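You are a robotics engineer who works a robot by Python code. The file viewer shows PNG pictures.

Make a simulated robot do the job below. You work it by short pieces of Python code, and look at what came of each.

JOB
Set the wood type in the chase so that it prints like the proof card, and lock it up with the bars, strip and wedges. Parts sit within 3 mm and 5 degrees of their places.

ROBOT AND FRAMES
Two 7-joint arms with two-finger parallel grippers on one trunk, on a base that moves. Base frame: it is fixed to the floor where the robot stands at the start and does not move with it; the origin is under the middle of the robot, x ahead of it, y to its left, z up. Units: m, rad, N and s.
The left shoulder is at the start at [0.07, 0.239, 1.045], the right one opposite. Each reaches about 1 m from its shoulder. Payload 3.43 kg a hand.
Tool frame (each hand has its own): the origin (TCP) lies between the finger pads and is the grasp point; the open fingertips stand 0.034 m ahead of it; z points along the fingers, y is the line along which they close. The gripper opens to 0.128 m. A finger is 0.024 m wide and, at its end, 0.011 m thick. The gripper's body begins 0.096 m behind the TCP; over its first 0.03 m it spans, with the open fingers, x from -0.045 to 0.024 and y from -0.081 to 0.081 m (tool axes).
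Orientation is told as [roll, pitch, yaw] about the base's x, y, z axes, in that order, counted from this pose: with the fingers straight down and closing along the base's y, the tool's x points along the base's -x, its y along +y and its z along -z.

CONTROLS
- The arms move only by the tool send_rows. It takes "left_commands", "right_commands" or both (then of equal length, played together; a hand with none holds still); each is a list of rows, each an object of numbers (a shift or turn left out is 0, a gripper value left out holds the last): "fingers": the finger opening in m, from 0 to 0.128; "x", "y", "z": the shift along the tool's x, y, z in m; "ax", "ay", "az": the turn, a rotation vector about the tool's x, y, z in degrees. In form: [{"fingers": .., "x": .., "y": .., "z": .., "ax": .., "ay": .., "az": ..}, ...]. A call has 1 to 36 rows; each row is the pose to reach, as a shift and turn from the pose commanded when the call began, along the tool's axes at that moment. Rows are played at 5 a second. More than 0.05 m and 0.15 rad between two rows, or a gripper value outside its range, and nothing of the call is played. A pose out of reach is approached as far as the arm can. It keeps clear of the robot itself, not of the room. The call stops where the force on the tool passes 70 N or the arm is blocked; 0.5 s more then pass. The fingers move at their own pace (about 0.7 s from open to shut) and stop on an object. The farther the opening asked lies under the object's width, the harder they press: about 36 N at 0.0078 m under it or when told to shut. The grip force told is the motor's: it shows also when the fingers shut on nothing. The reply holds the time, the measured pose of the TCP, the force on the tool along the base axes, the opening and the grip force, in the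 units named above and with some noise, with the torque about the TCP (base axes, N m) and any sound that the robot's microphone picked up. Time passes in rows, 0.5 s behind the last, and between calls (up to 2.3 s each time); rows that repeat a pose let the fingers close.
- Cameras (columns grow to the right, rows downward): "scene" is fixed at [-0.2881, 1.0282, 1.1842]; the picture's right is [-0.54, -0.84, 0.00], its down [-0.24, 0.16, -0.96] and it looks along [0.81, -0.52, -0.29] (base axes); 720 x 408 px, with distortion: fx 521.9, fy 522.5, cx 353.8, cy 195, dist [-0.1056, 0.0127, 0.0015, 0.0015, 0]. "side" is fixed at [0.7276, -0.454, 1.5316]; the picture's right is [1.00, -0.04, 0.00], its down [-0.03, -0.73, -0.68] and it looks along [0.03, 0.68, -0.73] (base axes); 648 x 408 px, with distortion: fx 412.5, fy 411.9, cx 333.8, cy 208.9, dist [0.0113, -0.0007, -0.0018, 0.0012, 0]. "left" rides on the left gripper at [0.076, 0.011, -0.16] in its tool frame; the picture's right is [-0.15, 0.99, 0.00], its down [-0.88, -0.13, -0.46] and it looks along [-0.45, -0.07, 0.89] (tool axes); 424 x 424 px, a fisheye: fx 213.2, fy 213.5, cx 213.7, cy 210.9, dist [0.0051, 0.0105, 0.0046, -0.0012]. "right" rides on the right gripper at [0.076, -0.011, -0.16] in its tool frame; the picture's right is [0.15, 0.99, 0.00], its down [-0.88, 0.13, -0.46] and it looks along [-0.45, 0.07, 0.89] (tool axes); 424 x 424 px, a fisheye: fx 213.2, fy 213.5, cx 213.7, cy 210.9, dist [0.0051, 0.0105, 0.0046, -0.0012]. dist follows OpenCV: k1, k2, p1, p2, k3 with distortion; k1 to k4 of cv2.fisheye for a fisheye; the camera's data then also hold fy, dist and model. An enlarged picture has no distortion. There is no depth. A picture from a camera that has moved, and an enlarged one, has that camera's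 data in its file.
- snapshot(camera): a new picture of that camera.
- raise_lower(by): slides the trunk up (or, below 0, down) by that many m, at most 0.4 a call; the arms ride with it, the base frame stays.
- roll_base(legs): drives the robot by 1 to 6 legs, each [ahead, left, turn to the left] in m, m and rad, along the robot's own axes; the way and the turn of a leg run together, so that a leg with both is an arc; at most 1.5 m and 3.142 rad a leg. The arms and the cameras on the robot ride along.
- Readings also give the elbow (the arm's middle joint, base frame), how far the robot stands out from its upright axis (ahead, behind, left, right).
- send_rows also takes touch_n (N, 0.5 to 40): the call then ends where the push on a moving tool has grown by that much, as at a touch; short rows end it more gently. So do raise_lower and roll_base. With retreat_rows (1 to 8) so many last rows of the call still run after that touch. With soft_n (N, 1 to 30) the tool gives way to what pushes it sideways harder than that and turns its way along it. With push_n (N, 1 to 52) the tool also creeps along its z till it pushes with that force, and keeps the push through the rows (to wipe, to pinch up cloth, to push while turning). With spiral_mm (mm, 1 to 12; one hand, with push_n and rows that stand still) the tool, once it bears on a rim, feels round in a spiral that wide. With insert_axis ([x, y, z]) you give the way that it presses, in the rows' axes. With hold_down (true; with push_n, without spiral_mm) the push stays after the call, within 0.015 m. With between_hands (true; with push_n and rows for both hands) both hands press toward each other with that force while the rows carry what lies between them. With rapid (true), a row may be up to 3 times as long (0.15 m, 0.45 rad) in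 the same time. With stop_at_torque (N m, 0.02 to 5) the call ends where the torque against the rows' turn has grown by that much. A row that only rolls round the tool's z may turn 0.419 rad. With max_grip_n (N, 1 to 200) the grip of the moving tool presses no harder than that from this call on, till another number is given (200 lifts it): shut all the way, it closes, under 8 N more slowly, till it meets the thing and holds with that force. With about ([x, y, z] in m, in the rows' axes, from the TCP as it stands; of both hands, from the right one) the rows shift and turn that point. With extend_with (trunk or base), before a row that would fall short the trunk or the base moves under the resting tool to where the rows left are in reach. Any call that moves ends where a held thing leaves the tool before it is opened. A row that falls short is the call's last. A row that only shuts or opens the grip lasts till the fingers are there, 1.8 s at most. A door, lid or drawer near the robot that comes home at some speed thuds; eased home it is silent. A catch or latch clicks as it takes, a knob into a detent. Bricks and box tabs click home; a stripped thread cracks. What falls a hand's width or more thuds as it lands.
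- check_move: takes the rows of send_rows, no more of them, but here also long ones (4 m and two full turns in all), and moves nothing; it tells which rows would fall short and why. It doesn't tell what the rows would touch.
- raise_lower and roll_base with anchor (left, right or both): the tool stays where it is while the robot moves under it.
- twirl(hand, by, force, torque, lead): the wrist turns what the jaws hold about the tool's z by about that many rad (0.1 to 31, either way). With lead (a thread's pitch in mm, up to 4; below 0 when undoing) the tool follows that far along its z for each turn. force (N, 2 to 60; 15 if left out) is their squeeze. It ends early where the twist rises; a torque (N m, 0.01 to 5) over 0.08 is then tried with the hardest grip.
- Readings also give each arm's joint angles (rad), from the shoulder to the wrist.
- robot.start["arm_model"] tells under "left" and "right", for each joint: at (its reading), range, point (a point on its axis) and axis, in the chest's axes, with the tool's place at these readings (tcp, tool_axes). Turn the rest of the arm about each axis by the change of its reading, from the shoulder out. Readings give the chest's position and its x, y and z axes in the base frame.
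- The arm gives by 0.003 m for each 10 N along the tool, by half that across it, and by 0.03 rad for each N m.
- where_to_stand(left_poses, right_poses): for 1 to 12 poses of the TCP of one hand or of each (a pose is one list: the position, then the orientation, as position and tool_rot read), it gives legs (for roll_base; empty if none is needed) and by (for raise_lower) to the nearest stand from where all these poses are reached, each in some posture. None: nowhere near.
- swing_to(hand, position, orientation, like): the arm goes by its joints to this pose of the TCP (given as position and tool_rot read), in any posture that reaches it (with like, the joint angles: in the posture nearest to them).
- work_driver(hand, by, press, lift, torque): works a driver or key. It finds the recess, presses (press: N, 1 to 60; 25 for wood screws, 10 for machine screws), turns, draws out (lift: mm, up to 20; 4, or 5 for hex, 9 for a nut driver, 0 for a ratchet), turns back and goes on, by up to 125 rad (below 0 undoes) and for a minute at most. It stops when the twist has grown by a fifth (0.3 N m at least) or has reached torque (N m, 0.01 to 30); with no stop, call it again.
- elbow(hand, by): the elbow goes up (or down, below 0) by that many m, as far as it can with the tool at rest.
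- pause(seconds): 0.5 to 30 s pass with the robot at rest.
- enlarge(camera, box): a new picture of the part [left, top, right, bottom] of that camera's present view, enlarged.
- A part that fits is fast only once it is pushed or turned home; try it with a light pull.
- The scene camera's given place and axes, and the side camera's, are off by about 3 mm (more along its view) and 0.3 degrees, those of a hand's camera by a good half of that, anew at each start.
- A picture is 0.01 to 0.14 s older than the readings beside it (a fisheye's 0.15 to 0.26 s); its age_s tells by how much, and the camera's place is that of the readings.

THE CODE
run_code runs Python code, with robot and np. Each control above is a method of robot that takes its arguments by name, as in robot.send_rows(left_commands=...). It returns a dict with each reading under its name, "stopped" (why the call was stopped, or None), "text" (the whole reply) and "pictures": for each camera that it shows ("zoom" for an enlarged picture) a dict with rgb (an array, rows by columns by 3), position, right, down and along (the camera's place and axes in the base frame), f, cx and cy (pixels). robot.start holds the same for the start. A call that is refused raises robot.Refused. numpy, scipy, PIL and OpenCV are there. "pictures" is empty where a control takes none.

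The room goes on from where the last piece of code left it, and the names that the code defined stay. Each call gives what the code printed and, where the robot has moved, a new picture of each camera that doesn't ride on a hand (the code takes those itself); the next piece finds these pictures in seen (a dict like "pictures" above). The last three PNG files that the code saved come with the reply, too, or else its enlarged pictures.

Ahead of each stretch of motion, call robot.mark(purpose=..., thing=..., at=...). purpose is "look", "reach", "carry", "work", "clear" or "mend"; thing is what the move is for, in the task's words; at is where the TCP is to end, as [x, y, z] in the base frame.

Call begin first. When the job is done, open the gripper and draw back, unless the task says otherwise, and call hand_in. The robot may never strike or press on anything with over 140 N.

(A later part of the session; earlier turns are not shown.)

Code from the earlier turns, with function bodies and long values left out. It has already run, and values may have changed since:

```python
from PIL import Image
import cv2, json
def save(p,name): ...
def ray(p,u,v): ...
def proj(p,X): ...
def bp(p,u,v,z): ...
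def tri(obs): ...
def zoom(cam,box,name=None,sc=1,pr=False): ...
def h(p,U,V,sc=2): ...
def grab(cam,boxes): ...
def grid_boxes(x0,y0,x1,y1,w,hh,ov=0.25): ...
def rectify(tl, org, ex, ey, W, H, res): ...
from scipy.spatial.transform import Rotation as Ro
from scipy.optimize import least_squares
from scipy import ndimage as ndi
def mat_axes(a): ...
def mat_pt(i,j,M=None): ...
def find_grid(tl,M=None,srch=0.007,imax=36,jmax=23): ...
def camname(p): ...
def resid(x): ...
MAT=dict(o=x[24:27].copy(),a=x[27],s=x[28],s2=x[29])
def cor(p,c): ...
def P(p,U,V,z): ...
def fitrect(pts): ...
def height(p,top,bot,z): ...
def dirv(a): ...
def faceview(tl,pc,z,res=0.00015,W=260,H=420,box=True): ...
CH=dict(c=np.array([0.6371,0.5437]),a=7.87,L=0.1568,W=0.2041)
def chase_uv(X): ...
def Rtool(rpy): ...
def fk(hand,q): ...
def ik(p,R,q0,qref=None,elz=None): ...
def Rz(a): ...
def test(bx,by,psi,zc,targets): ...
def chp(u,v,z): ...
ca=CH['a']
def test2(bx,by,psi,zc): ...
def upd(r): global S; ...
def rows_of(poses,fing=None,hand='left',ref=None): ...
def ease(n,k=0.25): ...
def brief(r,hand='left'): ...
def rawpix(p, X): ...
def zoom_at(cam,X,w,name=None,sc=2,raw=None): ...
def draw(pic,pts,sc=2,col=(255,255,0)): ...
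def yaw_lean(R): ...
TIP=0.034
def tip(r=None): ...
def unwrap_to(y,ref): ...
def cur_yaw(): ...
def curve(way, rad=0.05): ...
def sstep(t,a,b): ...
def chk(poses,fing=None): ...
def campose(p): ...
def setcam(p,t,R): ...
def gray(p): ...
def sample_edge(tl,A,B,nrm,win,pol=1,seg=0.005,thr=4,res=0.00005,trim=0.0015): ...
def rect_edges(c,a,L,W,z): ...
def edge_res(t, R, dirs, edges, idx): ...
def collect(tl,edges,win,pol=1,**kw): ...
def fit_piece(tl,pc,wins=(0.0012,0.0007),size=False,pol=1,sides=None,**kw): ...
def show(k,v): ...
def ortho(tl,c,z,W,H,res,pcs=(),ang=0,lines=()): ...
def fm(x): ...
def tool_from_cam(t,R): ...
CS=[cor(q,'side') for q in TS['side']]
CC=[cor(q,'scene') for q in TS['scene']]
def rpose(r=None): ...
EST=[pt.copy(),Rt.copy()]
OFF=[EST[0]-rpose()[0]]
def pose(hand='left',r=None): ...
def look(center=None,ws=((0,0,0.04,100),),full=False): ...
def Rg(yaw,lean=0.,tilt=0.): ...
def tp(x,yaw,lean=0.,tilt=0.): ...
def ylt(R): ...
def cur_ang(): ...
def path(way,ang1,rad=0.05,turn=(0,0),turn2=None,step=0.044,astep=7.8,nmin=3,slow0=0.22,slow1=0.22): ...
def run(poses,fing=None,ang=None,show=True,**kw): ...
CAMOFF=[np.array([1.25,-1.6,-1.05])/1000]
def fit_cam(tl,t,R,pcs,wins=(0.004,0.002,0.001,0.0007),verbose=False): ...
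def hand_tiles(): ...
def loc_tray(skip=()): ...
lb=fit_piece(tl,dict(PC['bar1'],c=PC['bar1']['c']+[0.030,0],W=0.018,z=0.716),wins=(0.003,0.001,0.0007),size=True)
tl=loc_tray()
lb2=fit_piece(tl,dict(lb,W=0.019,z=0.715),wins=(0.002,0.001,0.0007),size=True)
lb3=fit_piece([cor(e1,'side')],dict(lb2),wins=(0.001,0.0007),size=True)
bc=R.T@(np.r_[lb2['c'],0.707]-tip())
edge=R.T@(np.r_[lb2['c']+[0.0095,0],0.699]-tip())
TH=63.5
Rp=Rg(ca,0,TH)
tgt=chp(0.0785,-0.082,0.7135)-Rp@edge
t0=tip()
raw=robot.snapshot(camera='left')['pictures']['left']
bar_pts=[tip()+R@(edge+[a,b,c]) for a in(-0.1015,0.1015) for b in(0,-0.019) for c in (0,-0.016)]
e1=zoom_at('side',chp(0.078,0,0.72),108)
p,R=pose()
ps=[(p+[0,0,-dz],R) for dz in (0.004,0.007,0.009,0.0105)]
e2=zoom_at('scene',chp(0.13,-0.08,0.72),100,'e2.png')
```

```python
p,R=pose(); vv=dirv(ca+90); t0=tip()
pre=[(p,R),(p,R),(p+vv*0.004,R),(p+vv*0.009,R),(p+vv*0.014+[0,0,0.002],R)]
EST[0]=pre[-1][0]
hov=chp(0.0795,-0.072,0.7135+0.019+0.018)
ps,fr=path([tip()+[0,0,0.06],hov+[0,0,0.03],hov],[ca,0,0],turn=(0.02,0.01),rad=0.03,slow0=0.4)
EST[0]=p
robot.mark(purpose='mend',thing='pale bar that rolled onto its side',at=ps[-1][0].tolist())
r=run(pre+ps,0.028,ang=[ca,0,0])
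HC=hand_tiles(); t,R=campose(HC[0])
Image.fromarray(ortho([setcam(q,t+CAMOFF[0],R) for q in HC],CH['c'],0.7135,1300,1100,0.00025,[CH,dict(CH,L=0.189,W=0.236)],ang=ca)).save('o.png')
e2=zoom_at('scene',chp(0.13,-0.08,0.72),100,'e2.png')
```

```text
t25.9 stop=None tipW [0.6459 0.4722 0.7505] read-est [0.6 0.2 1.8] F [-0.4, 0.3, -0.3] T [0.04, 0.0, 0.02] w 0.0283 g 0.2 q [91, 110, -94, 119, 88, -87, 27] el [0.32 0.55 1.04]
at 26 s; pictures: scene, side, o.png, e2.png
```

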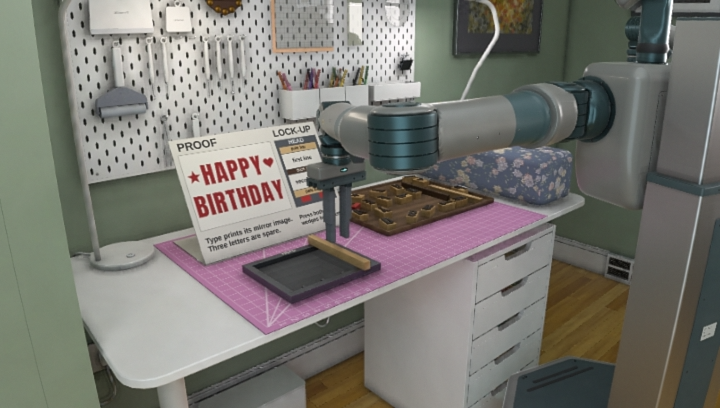

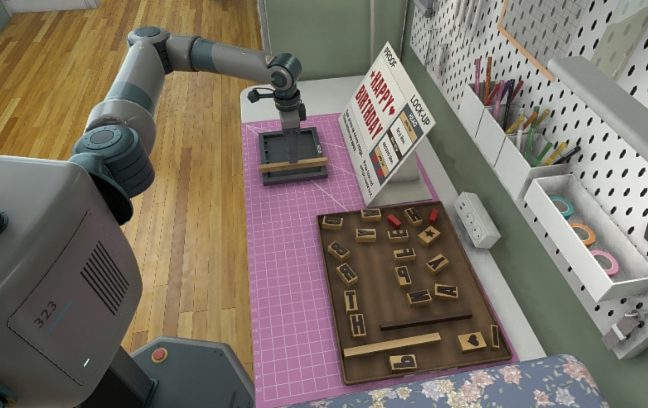

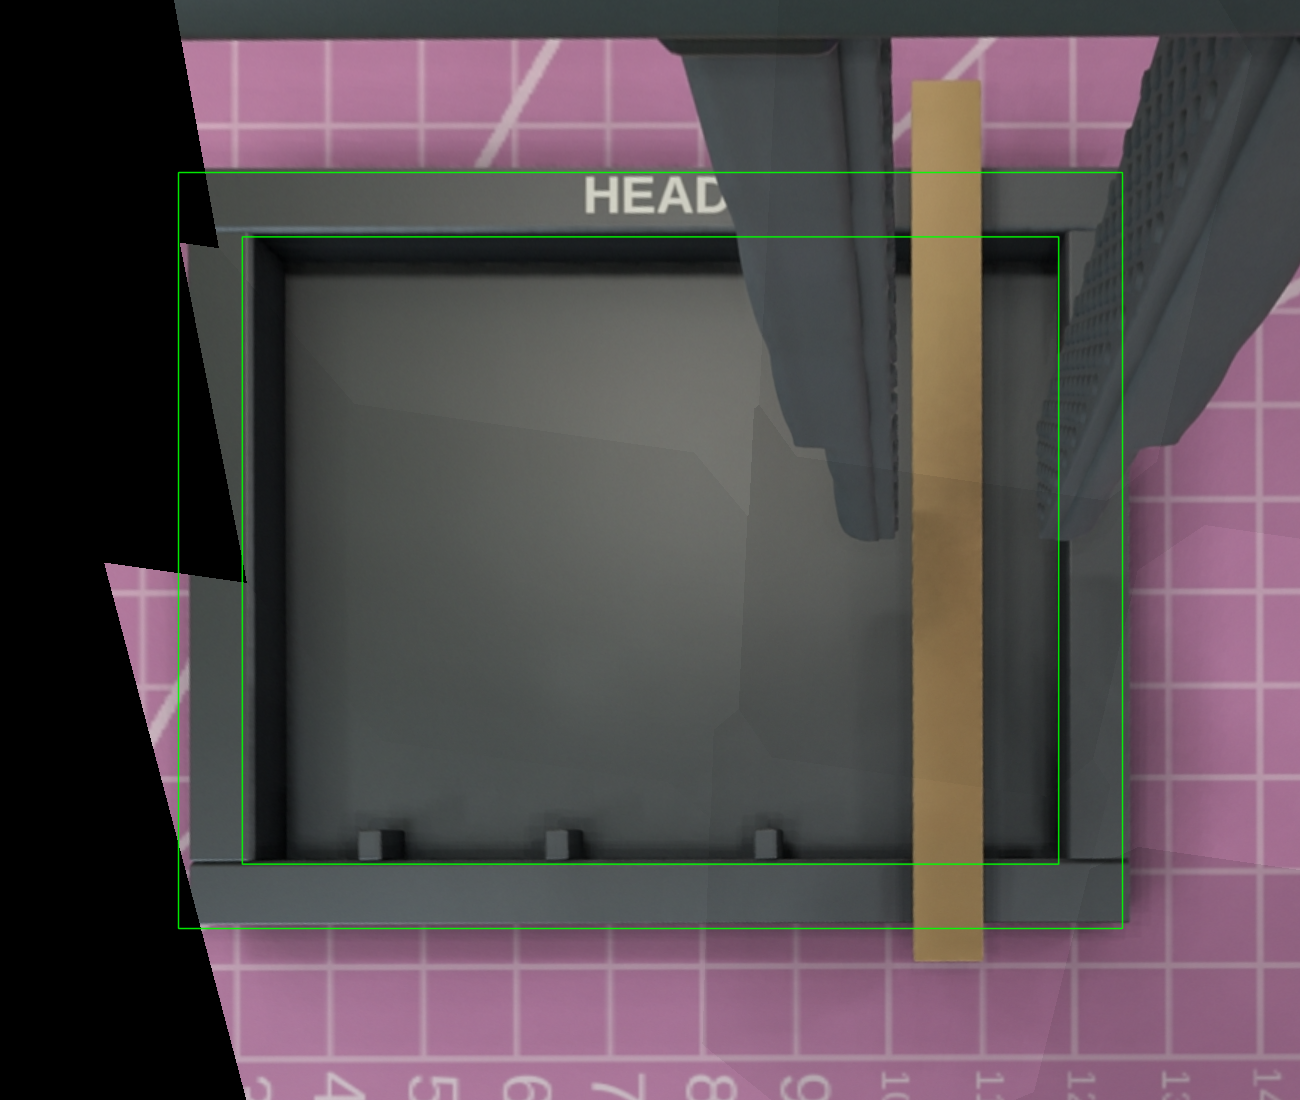

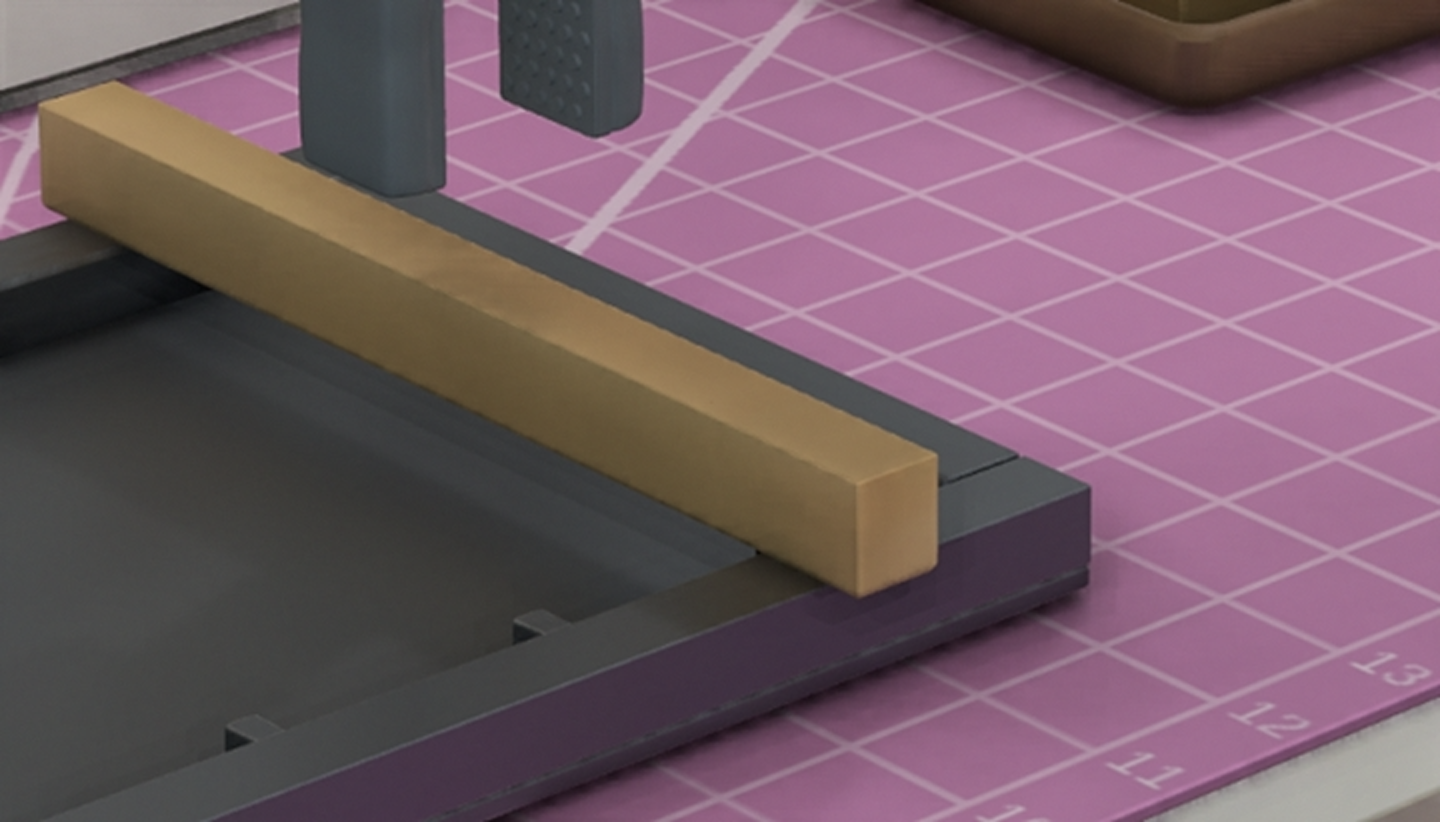

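```python
t,R=campose(HC[0]); t=t+CAMOFF[0]+dirv(ca)*(-0.001)+dirv(ca+90)*0.0025
def grid_obs(tl,t,R,near,rad=0.22,srch=0.004):
    tl2=[setcam(q,t,R) for q in tl]; M=dict(MAT); ei,ej=mat_axes(M['a']); res=0.00025;n=40;out=[]
    for i in range(1,35):
      for j in range(1,22):
        X=mat_pt(i,j)
        if np.linalg.norm(X[:2]-near[:2])>rad: continue
        uv=chase_uv(X)
        if -0.03<uv[0]<0.187 and abs(uv[1])<0.13: continue
        bestp=None;bm=0
        for p in tl2:
            if (X-p['position'])@p['along']<0.02: continue
            cs=proj(p,np.array([X+ei*a*0.011+ej*b*0.011 for a in(-1,1) for b in (-1,1)])); hh,ww=p['rgb'].shape[:2]
            m=min(cs[:,0].min(),ww-1-cs[:,0].max(),cs[:,1].min(),hh-1-cs[:,1].max())
            if m>bm: bm=m;bestp=p
        if bestp is None: continue
        ok=True
        for it in range(2):
            im=rectify([bestp],X-ei*n*res-ej*n*res,ei,ej,2*n+1,2*n+1,res).astype(float)
            pink=(im[...,0]>im[...,1]+12)&(im[...,2]>im[...,1]+8)&(im[...,0]>90)
            if pink.mean()<0.97: ok=False;break
            g=im[...,1]; d=[]
            for ax in (0,1):
                pr=np.median(g,axis=ax); pr=ndi.gaussian_filter1d(pr,2.5)-ndi.gaussian_filter1d(pr,10)
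                w=int(srch/res); k=n-w+np.argmax(pr[n-w:n+w+1])
                if pr[k]<2.0 or abs(k-n)>=w: ok=False;break
                d.append(k-n+0.5*(pr[k-1]-pr[k+1])/(pr[k-1]-2*pr[k]+pr[k+1]))
            if not ok: break
            X=X+ei*d[0]*res+ej*d[1]*res
        if ok: v=R.T@(X-t); out.append((i,j,v/np.linalg.norm(v)))
    return out
go=grid_obs(HC,t,R,tip(),srch=0.006); print(len(go))
def grid_res(t,R,go,M=None):
    Pm=np.array([mat_pt(i,j,M) for i,j,v in go]); D=np.array([v for i,j,v in go])@R.T
    X=t+D*((Pm[:,2]-t[2])/D[:,2])[:,None]; return (X-Pm)[:,:2].ravel()*1000
s=least_squares(lambda x:np.r_[grid_res(t+x[:3]/1000,Ro.from_rotvec(x[3:]/200).as_matrix()@R,go),x[3:]*0.2],np.zeros(6),loss='cauchy',f_scale=0.3)
print(s.x.round(2),np.median(abs(s.fun)).round(2)); tC=t+s.x[:3]/1000;RC=Ro.from_rotvec(s.x[3:]/200).as_matrix()@R
print('camoff',(tC-campose(HC[0])[0])*1000)
HCc=[setcam(q,tC,RC) for q in HC]
bb=dict(c=chp(0.079,-0.0715,0)[:2],a=ca,L=0.203,W=0.016,z=0.7325)
e1=zoom_at('side',chp(0.078,0,0.72),108); e1c=cor(e1,'side'); e2=zoom_at('scene',chp(0.078,-0.07,0.72),120); e2c=cor(e2,'scene')
for z in (0.7305,0.7325):
  for nm,tl in(('hand',HCc),('side',[e1c]),('scene',[e2c])):
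    a=fit_piece(tl,dict(bb,z=z),wins=(0.004,0.0015,0.0007),size=True);show(f'bar {nm} {z}',a)
for z in (0.7115,0.7135):
  for nm,tl in(('hand',HCc),('side',CS),('scene',CC)):
    a=fit_piece(tl,dict(CH,z=z),size=True,pol=0,thr=1.2,seg=0.012,wins=(0.002,0.001,0.0007));show(f'in {nm} {z}',a)
Image.fromarray(ortho(HCc,CH['c'],0.7135,1300,1100,0.0002,[CH,dict(CH,L=0.189,W=0.236)],ang=ca)).save('o.png')
```

```text
38
[-0.61  0.12  1.4  -0.22 -0.01 -0.23] 0.14
camoff [-0.69105996  0.85781341  0.35155455]
bar hand 0.7305 [0.647  0.4733] 7.9 205.2 16.3 [1, 3, 39, 37] 0.02
bar side 0.7305 [0.6457 0.4759] 8.0 203.7 16.0 [3, 3, 35, 40] 0.04
bar scene 0.7305 [0.6437 0.469 ] 8.0 203.1 16.2 [0, 1, 37, 32] 0.03
bar hand 0.7325 [0.6462 0.4733] 7.9 203.3 16.1 [1, 3, 39, 37] 0.02
bar side 0.7325 [0.6459 0.4736] 8.0 203.2 16.0 [3, 3, 35, 40] 0.04
bar scene 0.7325 [0.647  0.4725] 8.0 203.7 16.2 [3, 2, 38, 33] 0.04
in hand 0.7115 [0.6378 0.5442] 8.0 159.1 206.8 [14, 13, 12, 11] 0.03
in side 0.7115 [0.6373 0.5437] 7.9 158.1 204.1 [17, 13, 0, 0] 0.03
in scene 0.7115 [0.6374 0.5416] 8.0 156.8 204.6 [0, 0, 13, 12] 0.02
in hand 0.7135 [0.6372 0.5435] 8.0 157.7 205.0 [14, 13, 12, 11] 0.03
in side 0.7135 [0.6372 0.5435] 7.9 157.8 203.8 [17, 15, 13, 13] 0.02
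in scene 0.7135 [0.6368 0.5441] 7.9 157.0 203.7 [11, 17, 12, 12] 0.08
at 26 s; pictures: o.png
```

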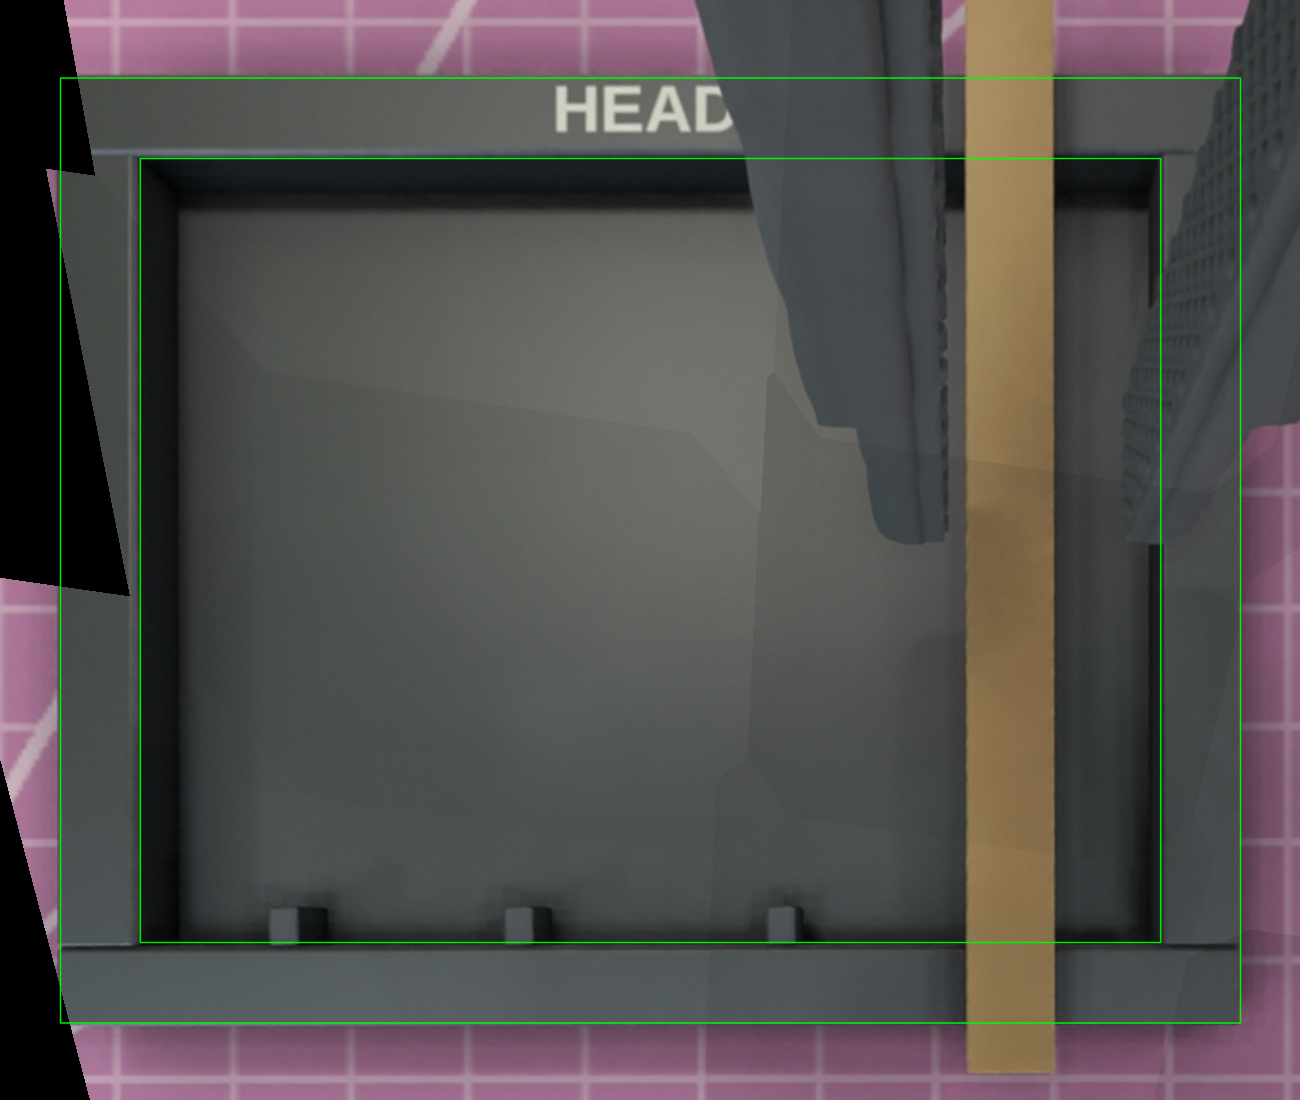

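```python
CH=dict(c=np.array([0.6372,0.5435]),a=7.95,L=0.1575,W=0.2048,z=0.7135); ca=CH['a']; ZF=0.7005; ZT=0.699
CAMOFF_C=[tC-campose(HC[0])[0]]
def loc_chase(pcs=(),tl=None,update=True):
    tl=tl or hand_tiles(); t0,R0c=campose(tl[0]); t=t0+CAMOFF_C[0]; R=R0c; near=tool_from_cam(t,R)[0]
    ed=rect_edges(CH['c'],CH['a'],CH['L'],CH['W'],CH['z'])
    for it,srch in enumerate((0.006,0.002)):
        go=grid_obs(tl,t,R,near,srch=srch,rad=0.25); w0=Ro.from_matrix(R@R0c.T).as_rotvec()*200
        s=least_squares(lambda x:np.r_[grid_res(t+x[:3]/1000,Ro.from_rotvec(x[3:]/200).as_matrix()@R,go),(x[3:]+w0)*0.4],np.zeros(6),loss='cauchy',f_scale=0.3 if it else 1.0)
        t=t+s.x[:3]/1000;R=Ro.from_rotvec(s.x[3:]/200).as_matrix()@R
    t=t-[0,0,0.0003]; p,Rt=tool_from_cam(t,R); tlc=[setcam(q,t,R) for q in tl]
    dirs,idx=collect(tlc,ed,0.001,0,thr=1.5,seg=0.012); r=edge_res(t,R,dirs,ed,idx)*1000 if len(idx) else np.zeros(0)
    print(f'loc {len(go)} pts med {np.median(abs(s.fun)):.2f} camoff {((t-t0)*1000).round(1)} rot {np.degrees(Ro.from_matrix(R@R0c.T).as_rotvec()).round(2)} tip err(u,v,z) {(np.r_[chase_uv(p+Rt[:,2]*TIP)-chase_uv(tip()),(p+Rt[:,2]*TIP-tip())[2]]*1000).round(1)} ang err {np.degrees(Ro.from_matrix(Rt@EST[1].T).as_rotvec()).round(2)} walls(head,foot,left,right)',[(round(float(np.median(r[idx==i])),2),int((idx==i).sum())) if (idx==i).any() else None for i in range(4)])
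    if update: EST[0],EST[1]=p,Rt; OFF[0]=p-rpose()[0]
    return tlc
HCc=loc_chase(tl=HC)
bb=fit_piece(HCc,bb,wins=(0.004,0.0015,0.0007));show('bar',bb)
g=np.r_[bb['c'],0.7325-0.0066]; yaw=bb['a']
ps,fr=path([g+[0,0,0.014],g],[yaw],rad=0.008,step=0.03)
robot.mark(purpose='reach',thing='pale bar (head)',at=ps[-1][0].tolist())
r=run(ps+[ps[-1]]*4,[0.028]*(len(ps)+3)+[0.0],ang=[yaw],max_grip_n=14)
tl=loc_chase()
bb=fit_piece(tl,bb,wins=(0.002,0.001,0.0007));show('bar',bb)
def in_hand(pc):
    # pose of the piece's top face centre and heading, in the tool frame at the fingertips
    p,R=pose(); return dict(o=R.T@(np.r_[pc['c'],pc['z']]-tip()),R=R.T@Rz(pc['a']),L=pc['L'],W=pc['W'])
IH=in_hand(bb); print(IH['o']*1000,np.degrees(Ro.from_matrix((Rg(0).T@IH['R'].T).T).as_rotvec()))
e2=zoom_at('scene',tip(),70,'e2.png')
```

```text
loc 39 pts med 0.15 camoff [-0.7  0.9  0.1] rot [-0.07 -0.01 -0.06] tip err(u,v,z) [-0.6 -1.8  4.3] ang err [-0.1  -0.25  0.19] walls(head,foot,left,right) [(-0.13, 14), (0.15, 16), (-0.06, 12), (0.01, 11)]
bar [0.6461 0.4733] 7.9 203.0 16.0 [1, 3, 39, 37] 0.04
t28.2 stop=None tipW [0.6461 0.4733 0.7259] read-est [-1.5 -0.1 -0.6] F [0.07, -0.06, 0.19] T [-0.04, 0.03, -0.01] w 0.0153 g 13.8 q [91, 109, -99, 118, 86, -83, 27] el [0.32 0.55 1.03]
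loc 28 pts med 0.15 camoff [-2.1 -0.6 -1.2] rot [0.08 0.12 0.04] tip err(u,v,z) [ 2.1 -0.  -2.6] ang err [0.1  0.16 0.17] walls(head,foot,left,right) [(-0.31, 13), (0.47, 15), (-0.0, 2), (0.06, 10)]
bar [0.6447 0.4729] 8.1 203.0 16.0 [0, 3, 1, 33] 0.03
[-0.63861652 -0.19293123 -9.2006169 ] [ 0.12506813 -0.14628178  0.01638635]
at 28 s; pictures: scene, side, e2.png
```

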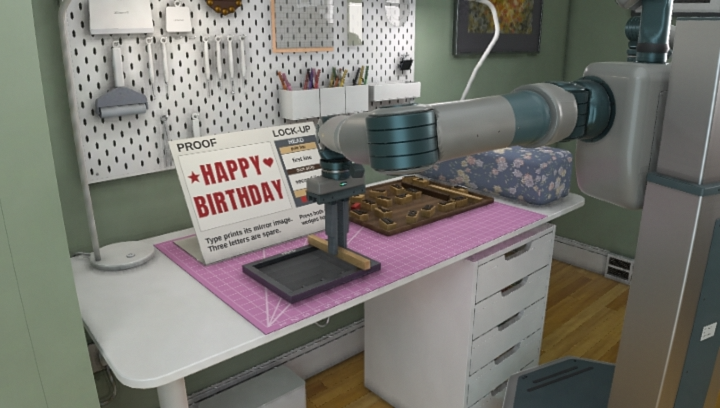

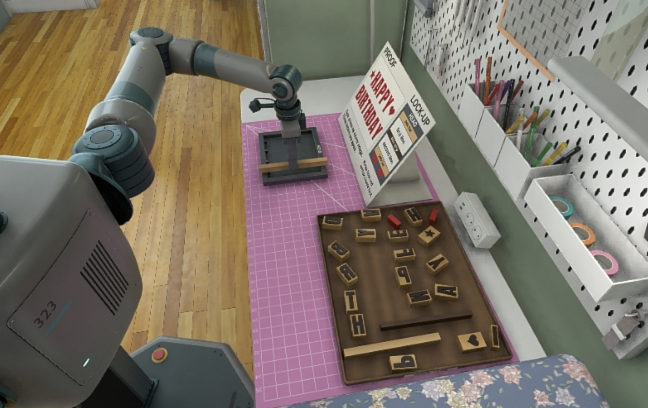

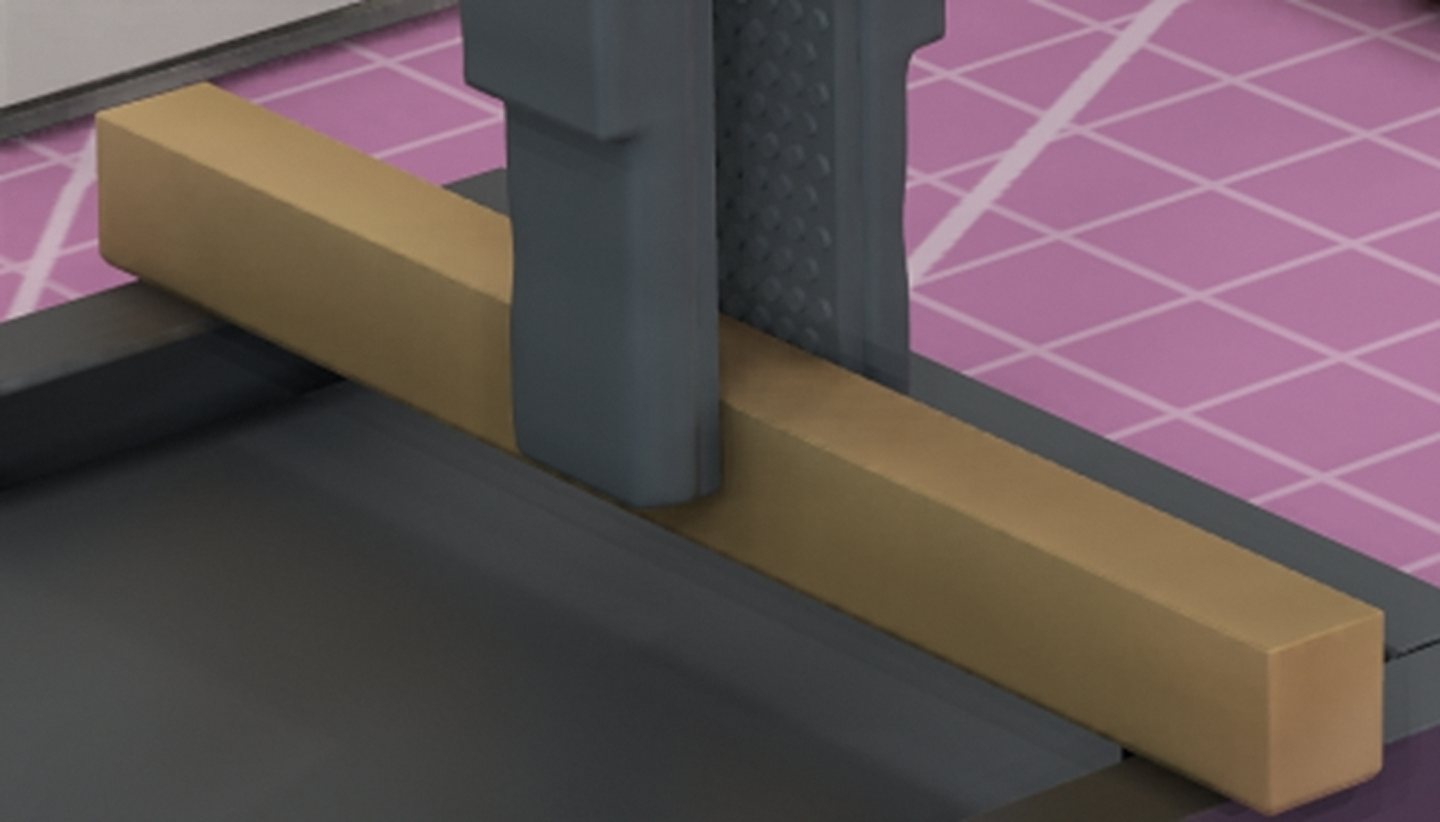

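```python
def tip_for(IH,c3,R):
    # fingertip position that brings the held piece's top centre to c3
    return np.asarray(c3)-R@IH['o']
def held_now(IH):
    p,R=pose(); c=tip()+R@IH['o']; Rr=R@IH['R']
    return dict(c=c[:2],z=c[2],a=np.degrees(np.arctan2(Rr[1,0],Rr[0,0])),L=IH['L'],W=IH['W'])
def uvshow(k,v):
    uv=chase_uv(v['c'])*1000; print(f"{k}: u {uv[0]:.1f} v {uv[1]:.1f} ztop {(v['z']-ZF)*1000:.1f} ang {((v['a']-ca+180)%360-180):.1f}",v.get('n'),round(v.get('rms',0),2))
Rp=Rg(ca-90); hov=tip_for(IH,chp(0.0105,0,0.7135+0.019+0.004),Rp)
t0=tip()
ps,fr=path([t0+[0,0,0.022],hov+[0,0,0.016],hov],[ca-90],turn=(0.008,0.008),rad=0.012)
robot.mark(purpose='carry',thing='pale bar (head)',at=(ps[-1][0]-[0,0,0.014]).tolist())
r=run(ps,ang=[ca-90])
tl=loc_chase()
hb=fit_piece(tl,held_now(IH),wins=(0.0015,0.0007)); uvshow('pred',held_now(IH)); uvshow('seen',hb)
Image.fromarray(ortho(tl,chp(0.03,0.02,0),0.7135,1500,700,0.00015,[CH,dict(hb,col=(255,0,0))],ang=ca)).save('o.png')
e2=zoom_at('scene',chp(0.01,0.09,0.715),60,'e2.png')
```

```text
t31.5 stop=None tipW [0.7049 0.5536 0.7273] read-est [-0.1 -0.5  2.1] F [-0.1, 0.8, -0.8] T [0.0, -0.01, -0.01] w 0.0153 g 14.0 q [89, 102, -96, 98, 89, -83, -77] el [0.37 0.55 1.04]
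loc 17 pts med 0.07 camoff [ 2.5 -1.6 -0.5] rot [-0.08 -0.    0.06] tip err(u,v,z) [-1.8 -0.4  0.3] ang err [-0.06  0.26 -0.14] walls(head,foot,left,right) [(-0.5, 14), (-0.22, 13), (0.3, 13), (0.9, 9)]
pred: u 8.7 v -0.4 ztop 36.3 ang -90.2 None 0
seen: u 8.7 v -1.3 ztop 36.3 ang -90.2 [0, 3, 2, 32] 0.03
at 31 s; pictures: scene, side, o.png, e2.png
```

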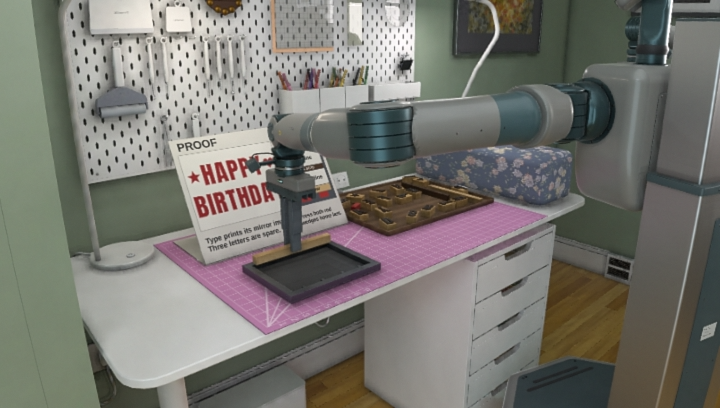

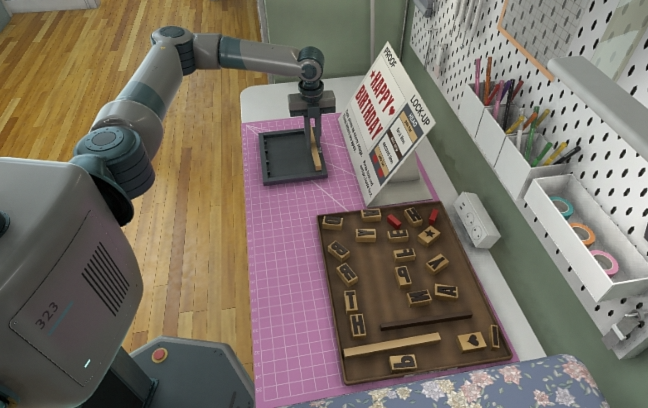

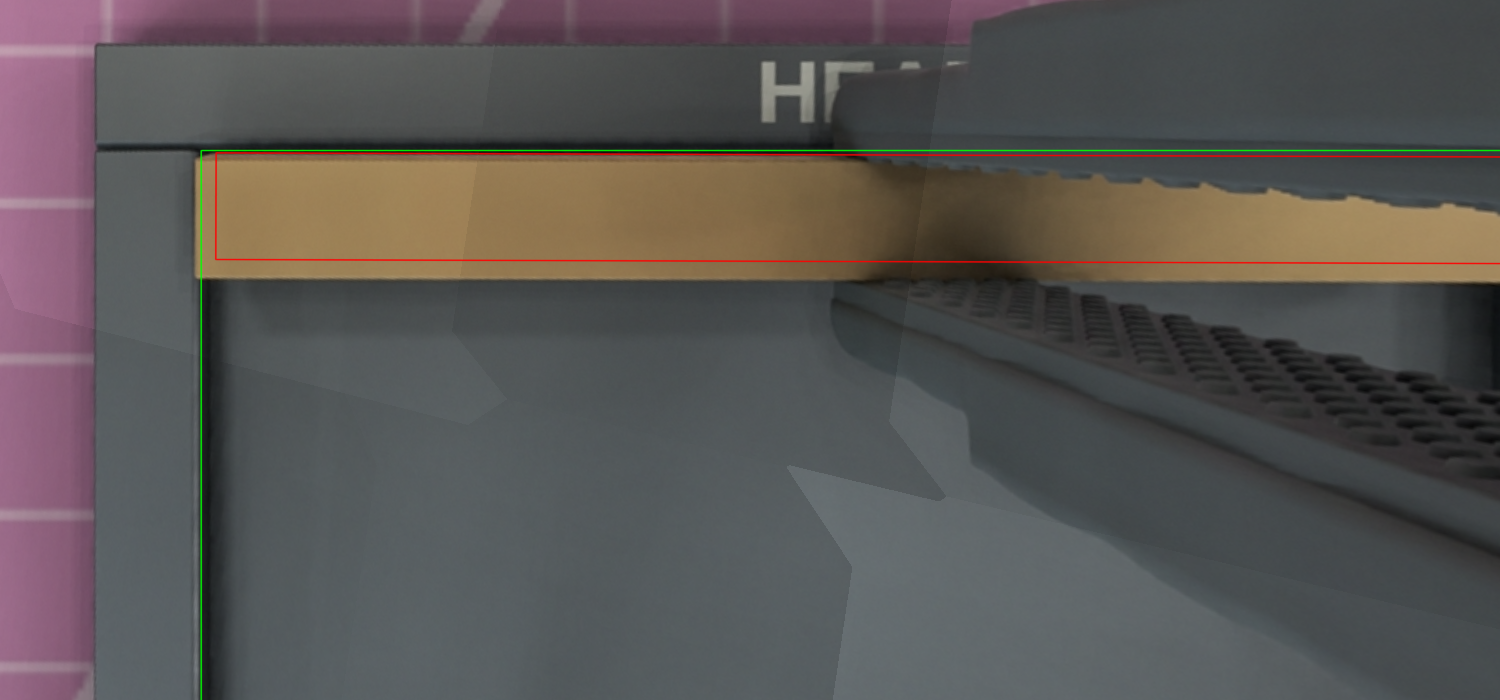

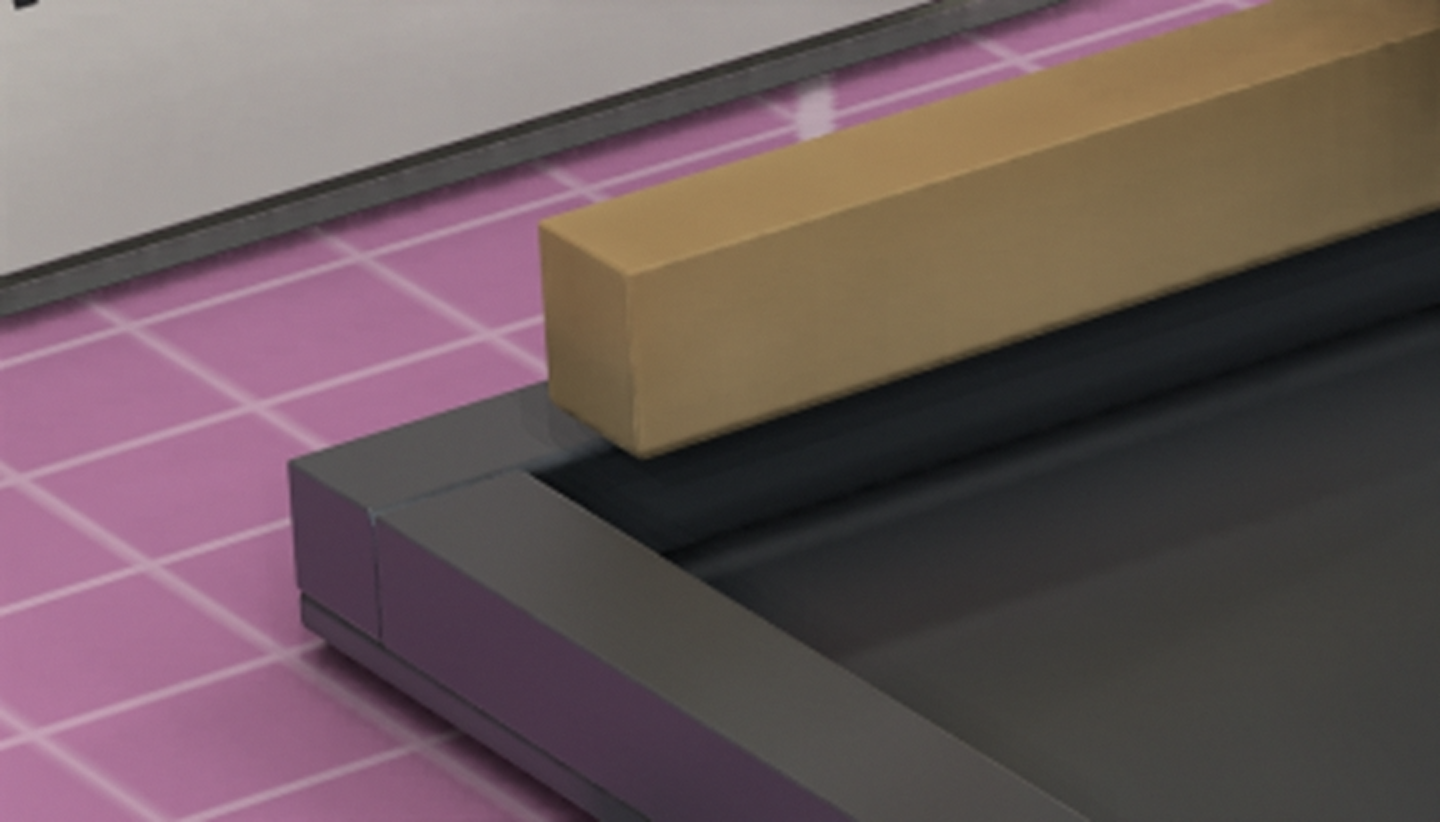

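```python
def loc_chase(pcs=(),tl=None,update=True,raw=None):
    tl=tl or hand_tiles(); t0,R0c=campose(tl[0]); t=t0+CAMOFF_C[0]; R=R0c; near=tool_from_cam(t,R)[0]
    ed=rect_edges(CH['c'],CH['a'],CH['L'],CH['W'],CH['z']); go=[]
    edp=[e for v in pcs for e in rect_edges(v['c'],v['a'],v['L'],v['W'],v['z'])]
    for it,(srch,win) in enumerate(((0.006,0),(0.002,0.0015),(0,0.0008))):
        if srch: go=grid_obs(tl,t,R,near,srch=srch,rad=0.27)
        w0=Ro.from_matrix(R@R0c.T).as_rotvec()*200; tlc=[setcam(q,t,R) for q in tl]
        dirs,idx=collect(tlc,ed,win,0,thr=1.5,seg=0.012) if win else (np.zeros((0,3)),np.zeros(0,int))
        dp,ip=collect(tlc,edp,win,1,seg=0.008) if win and edp else (np.zeros((0,3)),np.zeros(0,int))
        def f(x):
            tt=t+x[:3]/1000;RR=Ro.from_rotvec(x[3:]/200).as_matrix()@R
            r=[grid_res(tt+[0,0,0.0003],RR,go) if go else np.zeros(0),(x[3:]+w0)*0.5,(x[:3]+(t-t0-CAMOFF_C[0])*1000)*0.05]
            if len(idx): r.append(edge_res(tt,RR,dirs,ed,idx)*1000*0.7)
            if len(ip): r.append(edge_res(tt,RR,dp,edp,ip)*1000)
            return np.concatenate(r)
        s=least_squares(f,np.zeros(6),loss='cauchy',f_scale=0.3 if it else 1.0)
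        t=t+s.x[:3]/1000;R=Ro.from_rotvec(s.x[3:]/200).as_matrix()@R
    p,Rt=tool_from_cam(t,R); tlc=[setcam(q,t,R) for q in tl]; r=edge_res(t,R,dirs,ed,idx)*1000
    print(f'loc {len(go)} pts med {np.median(abs(s.fun)):.2f} camoff {((t-t0)*1000).round(1)} rot {np.degrees(Ro.from_matrix(R@R0c.T).as_rotvec()).round(2)} tip err(u,v,z) {(np.r_[chase_uv(p+Rt[:,2]*TIP)-chase_uv(tip()),(p+Rt[:,2]*TIP-tip())[2]]*1000).round(1)} ang err {np.degrees(Ro.from_matrix(Rt@EST[1].T).as_rotvec()).round(2)} walls(head,foot,left,right)',[(round(float(np.median(r[idx==i])),2),int((idx==i).sum())) if (idx==i).any() else None for i in range(4)])
    if update: EST[0],EST[1]=p,Rt; OFF[0]=p-rpose()[0]
    return tlc
def hand_tiles():
    tl=grab('left',grid_boxes(50,20,380,275,100,100,ov=0.15))
    for q in tl: gray(q)
    return tl
tl=loc_chase()
hb=fit_piece(tl,held_now(IH),wins=(0.0015,0.0007)); uvshow('pred',held_now(IH)); uvshow('seen',hb)
e1c=cor(zoom_at('side',chp(0.01,0,0.73),108),'side'); e2c=cor(zoom_at('scene',chp(0.01,0,0.73),120),'scene')
for dz in (-0.001,0,0.001):
    uvshow('side',fit_piece([e1c],dict(hb,z=hb['z']+dz),wins=(0.003,0.0015,0.0007)));uvshow('scene',fit_piece([e2c],dict(hb,z=hb['z']+dz),wins=(0.003,0.0015,0.0007)))
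def corners(v): return [e[0] for e in rect_edges(v['c'],v['a'],v['L'],v['W'],v['z'])[:2]]+[e[1] for e in rect_edges(v['c'],v['a'],v['L'],v['W'],v['z'])[:2]]
Image.fromarray(draw(e1c,corners(hb)+corners(CH))).save('e1.png');Image.fromarray(draw(e2c,corners(hb)+corners(CH))).save('e2.png')
```

```text
loc 34 pts med 0.11 camoff [ 3.  -1.9 -0.4] rot [-0.01  0.11  0.08] tip err(u,v,z) [-0.1 -0.2 -0. ] ang err [0.06 0.11 0.03] walls(head,foot,left,right) [(-0.41, 12), (-0.06, 17), (0.16, 13), (0.4, 4)]
pred: u 8.5 v -0.5 ztop 36.3 ang -90.1 None 0
seen: u 8.5 v -1.4 ztop 36.3 ang -90.2 [0, 3, 3, 32] 0.05
side: u 8.5 v 0.9 ztop 35.3 ang -90.1 [3, 0, 35, 18] 0.03
scene: u 8.5 v -1.4 ztop 35.3 ang -90.2 0 0.05
side: u 8.7 v -0.3 ztop 36.3 ang -90.1 [3, 0, 35, 18] 0.02
scene: u 6.5 v -2.6 ztop 36.3 ang -90.1 [0, 3, 8, 30] 0.07
side: u 8.8 v -1.4 ztop 37.3 ang -90.1 [3, 0, 35, 18] 0.03
scene: u 8.5 v -1.5 ztop 37.3 ang -90.1 [2, 3, 9, 30] 0.07
at 31 s; pictures: e1.png, e2.png
```

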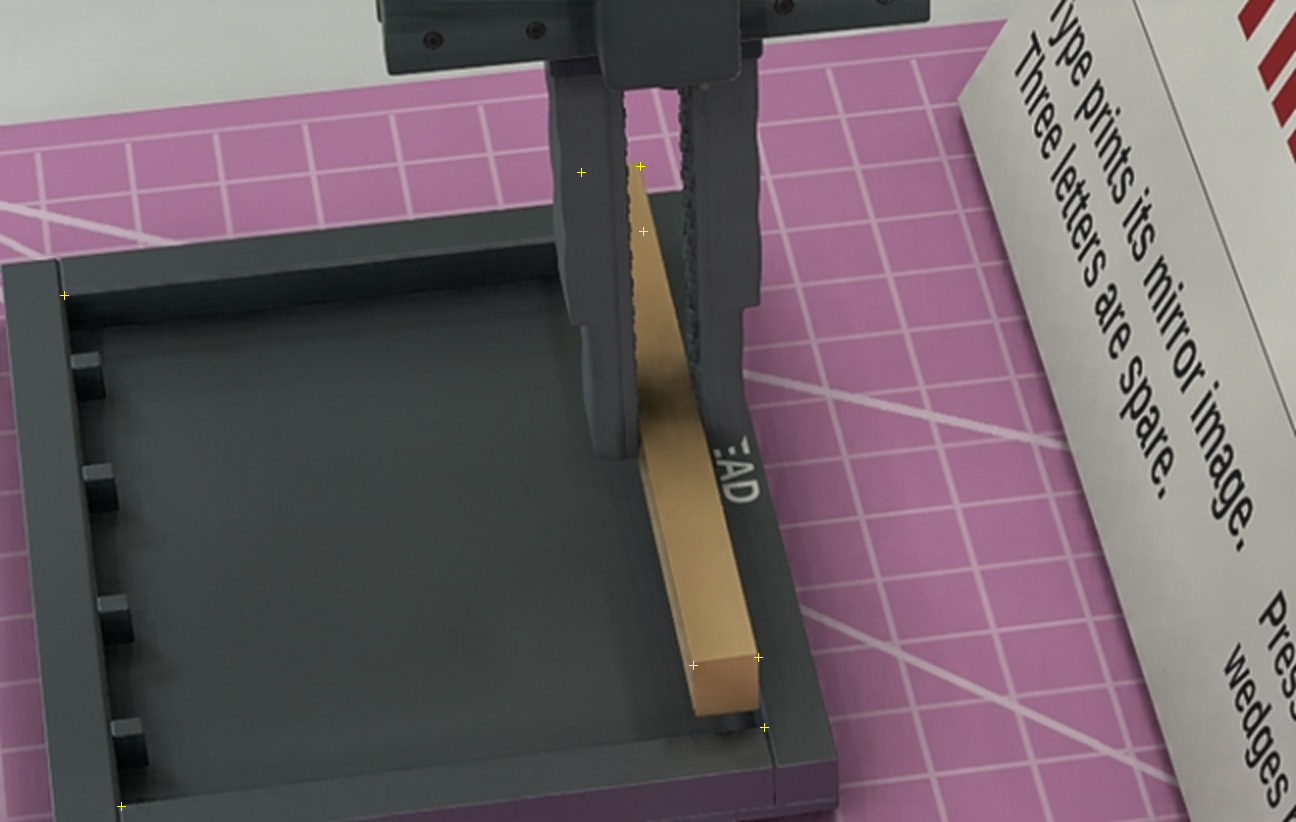

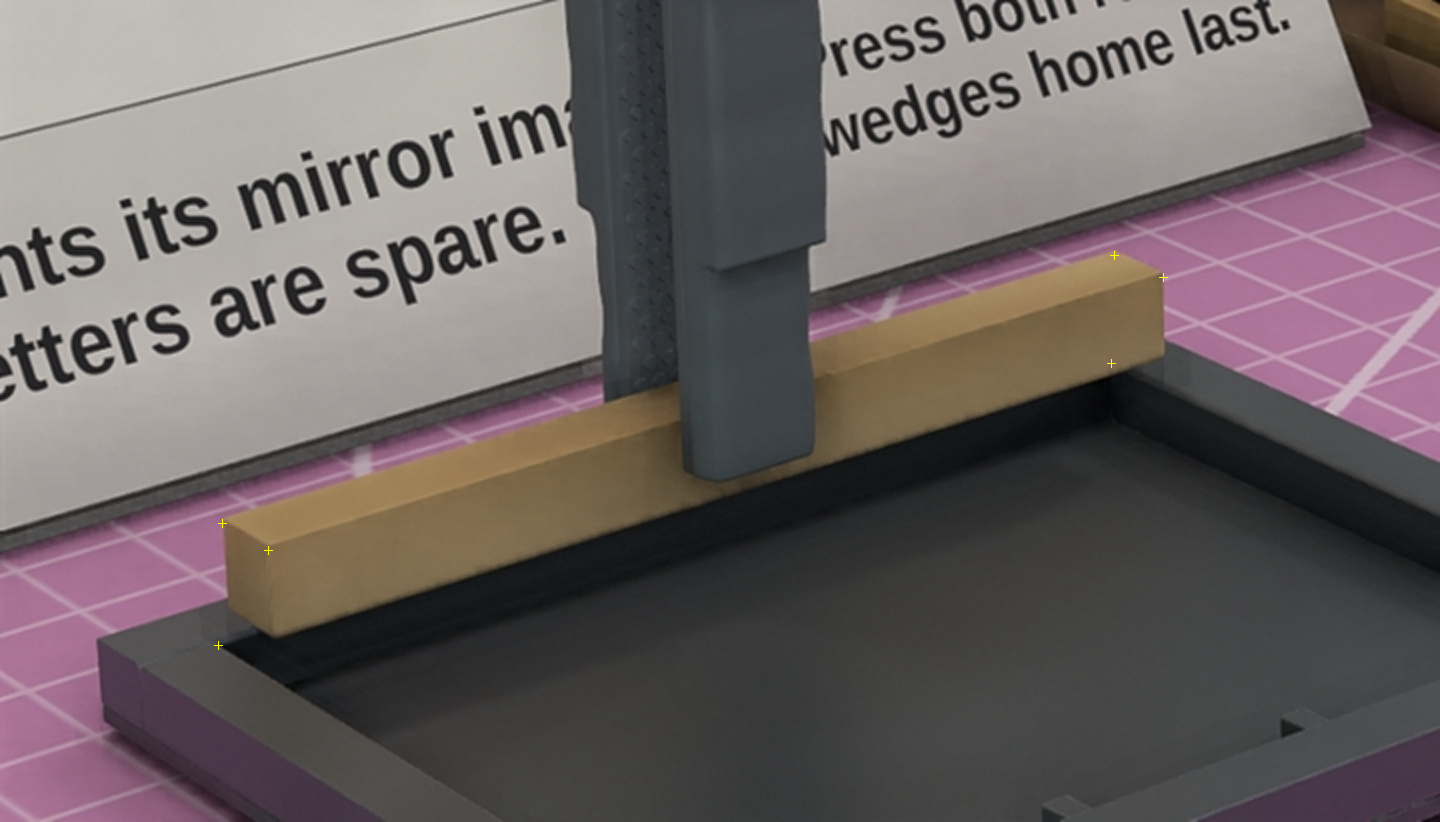

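```python
def duv(u,v,z=0): return (-dirv(ca)*u+dirv(ca+90)*v+np.array([0,0,z]))/1000
def rel(steps):
    p,R=pose(); return [(p+duv(*s),R) for s in steps]
ps=rel([(0.7,1.4,-1.5),(0.7,1.4,-3.5),(0.7,1.4,-7),(0.7,1.4,-11),(0.7,1.4,-14),(0.7,1.4,-16)])
robot.mark(purpose='carry',thing='pale bar (head)',at=ps[-1][0].tolist())
r=run(ps,touch_n=2.5)
tl=loc_chase()
hb=fit_piece(tl,held_now(IH),wins=(0.0015,0.0007)); uvshow('pred',held_now(IH)); uvshow('seen',hb)
e2=zoom_at('scene',chp(0.01,0,0.72),120,'e2.png')
```

```text
t33.0 stop=stopped in row 5 (left hand): the force on the tool changed by as much as was asked; the commanded pose now lies on the row's line, as far along as the tool got tipW [0.7071 0.5532 0.7183] read-est [0. 0. 0.] F [-0.8, -0.1, 0.2] T [0.0, 0.0, 0.01] w 0.0153 g 13.4 q [88, 102, -96, 98, 89, -82, -77] el [0.37 0.55 1.04]
   >> ["stopped in row 5 (left hand): the force on the tool changed by as much as was asked; the commanded pose now lies on the row's line, as far along as the tool got"]
loc 33 pts med 0.09 camoff [ 0.6 -1.7 -2.9] rot [-0.05  0.07  0.17] tip err(u,v,z) [ 1.2  0.8 -0.2] ang err [-0.12  0.08  0.07] walls(head,foot,left,right) [(0.09, 15), (-0.07, 17), (0.2, 13), None]
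pred: u 9.5 v 0.1 ztop 26.8 ang -90.1 None 0
seen: u 9.5 v -1.1 ztop 26.8 ang -90.5 [0, 3, 15, 32] 0.04
at 33 s; pictures: scene, side, e2.png
```

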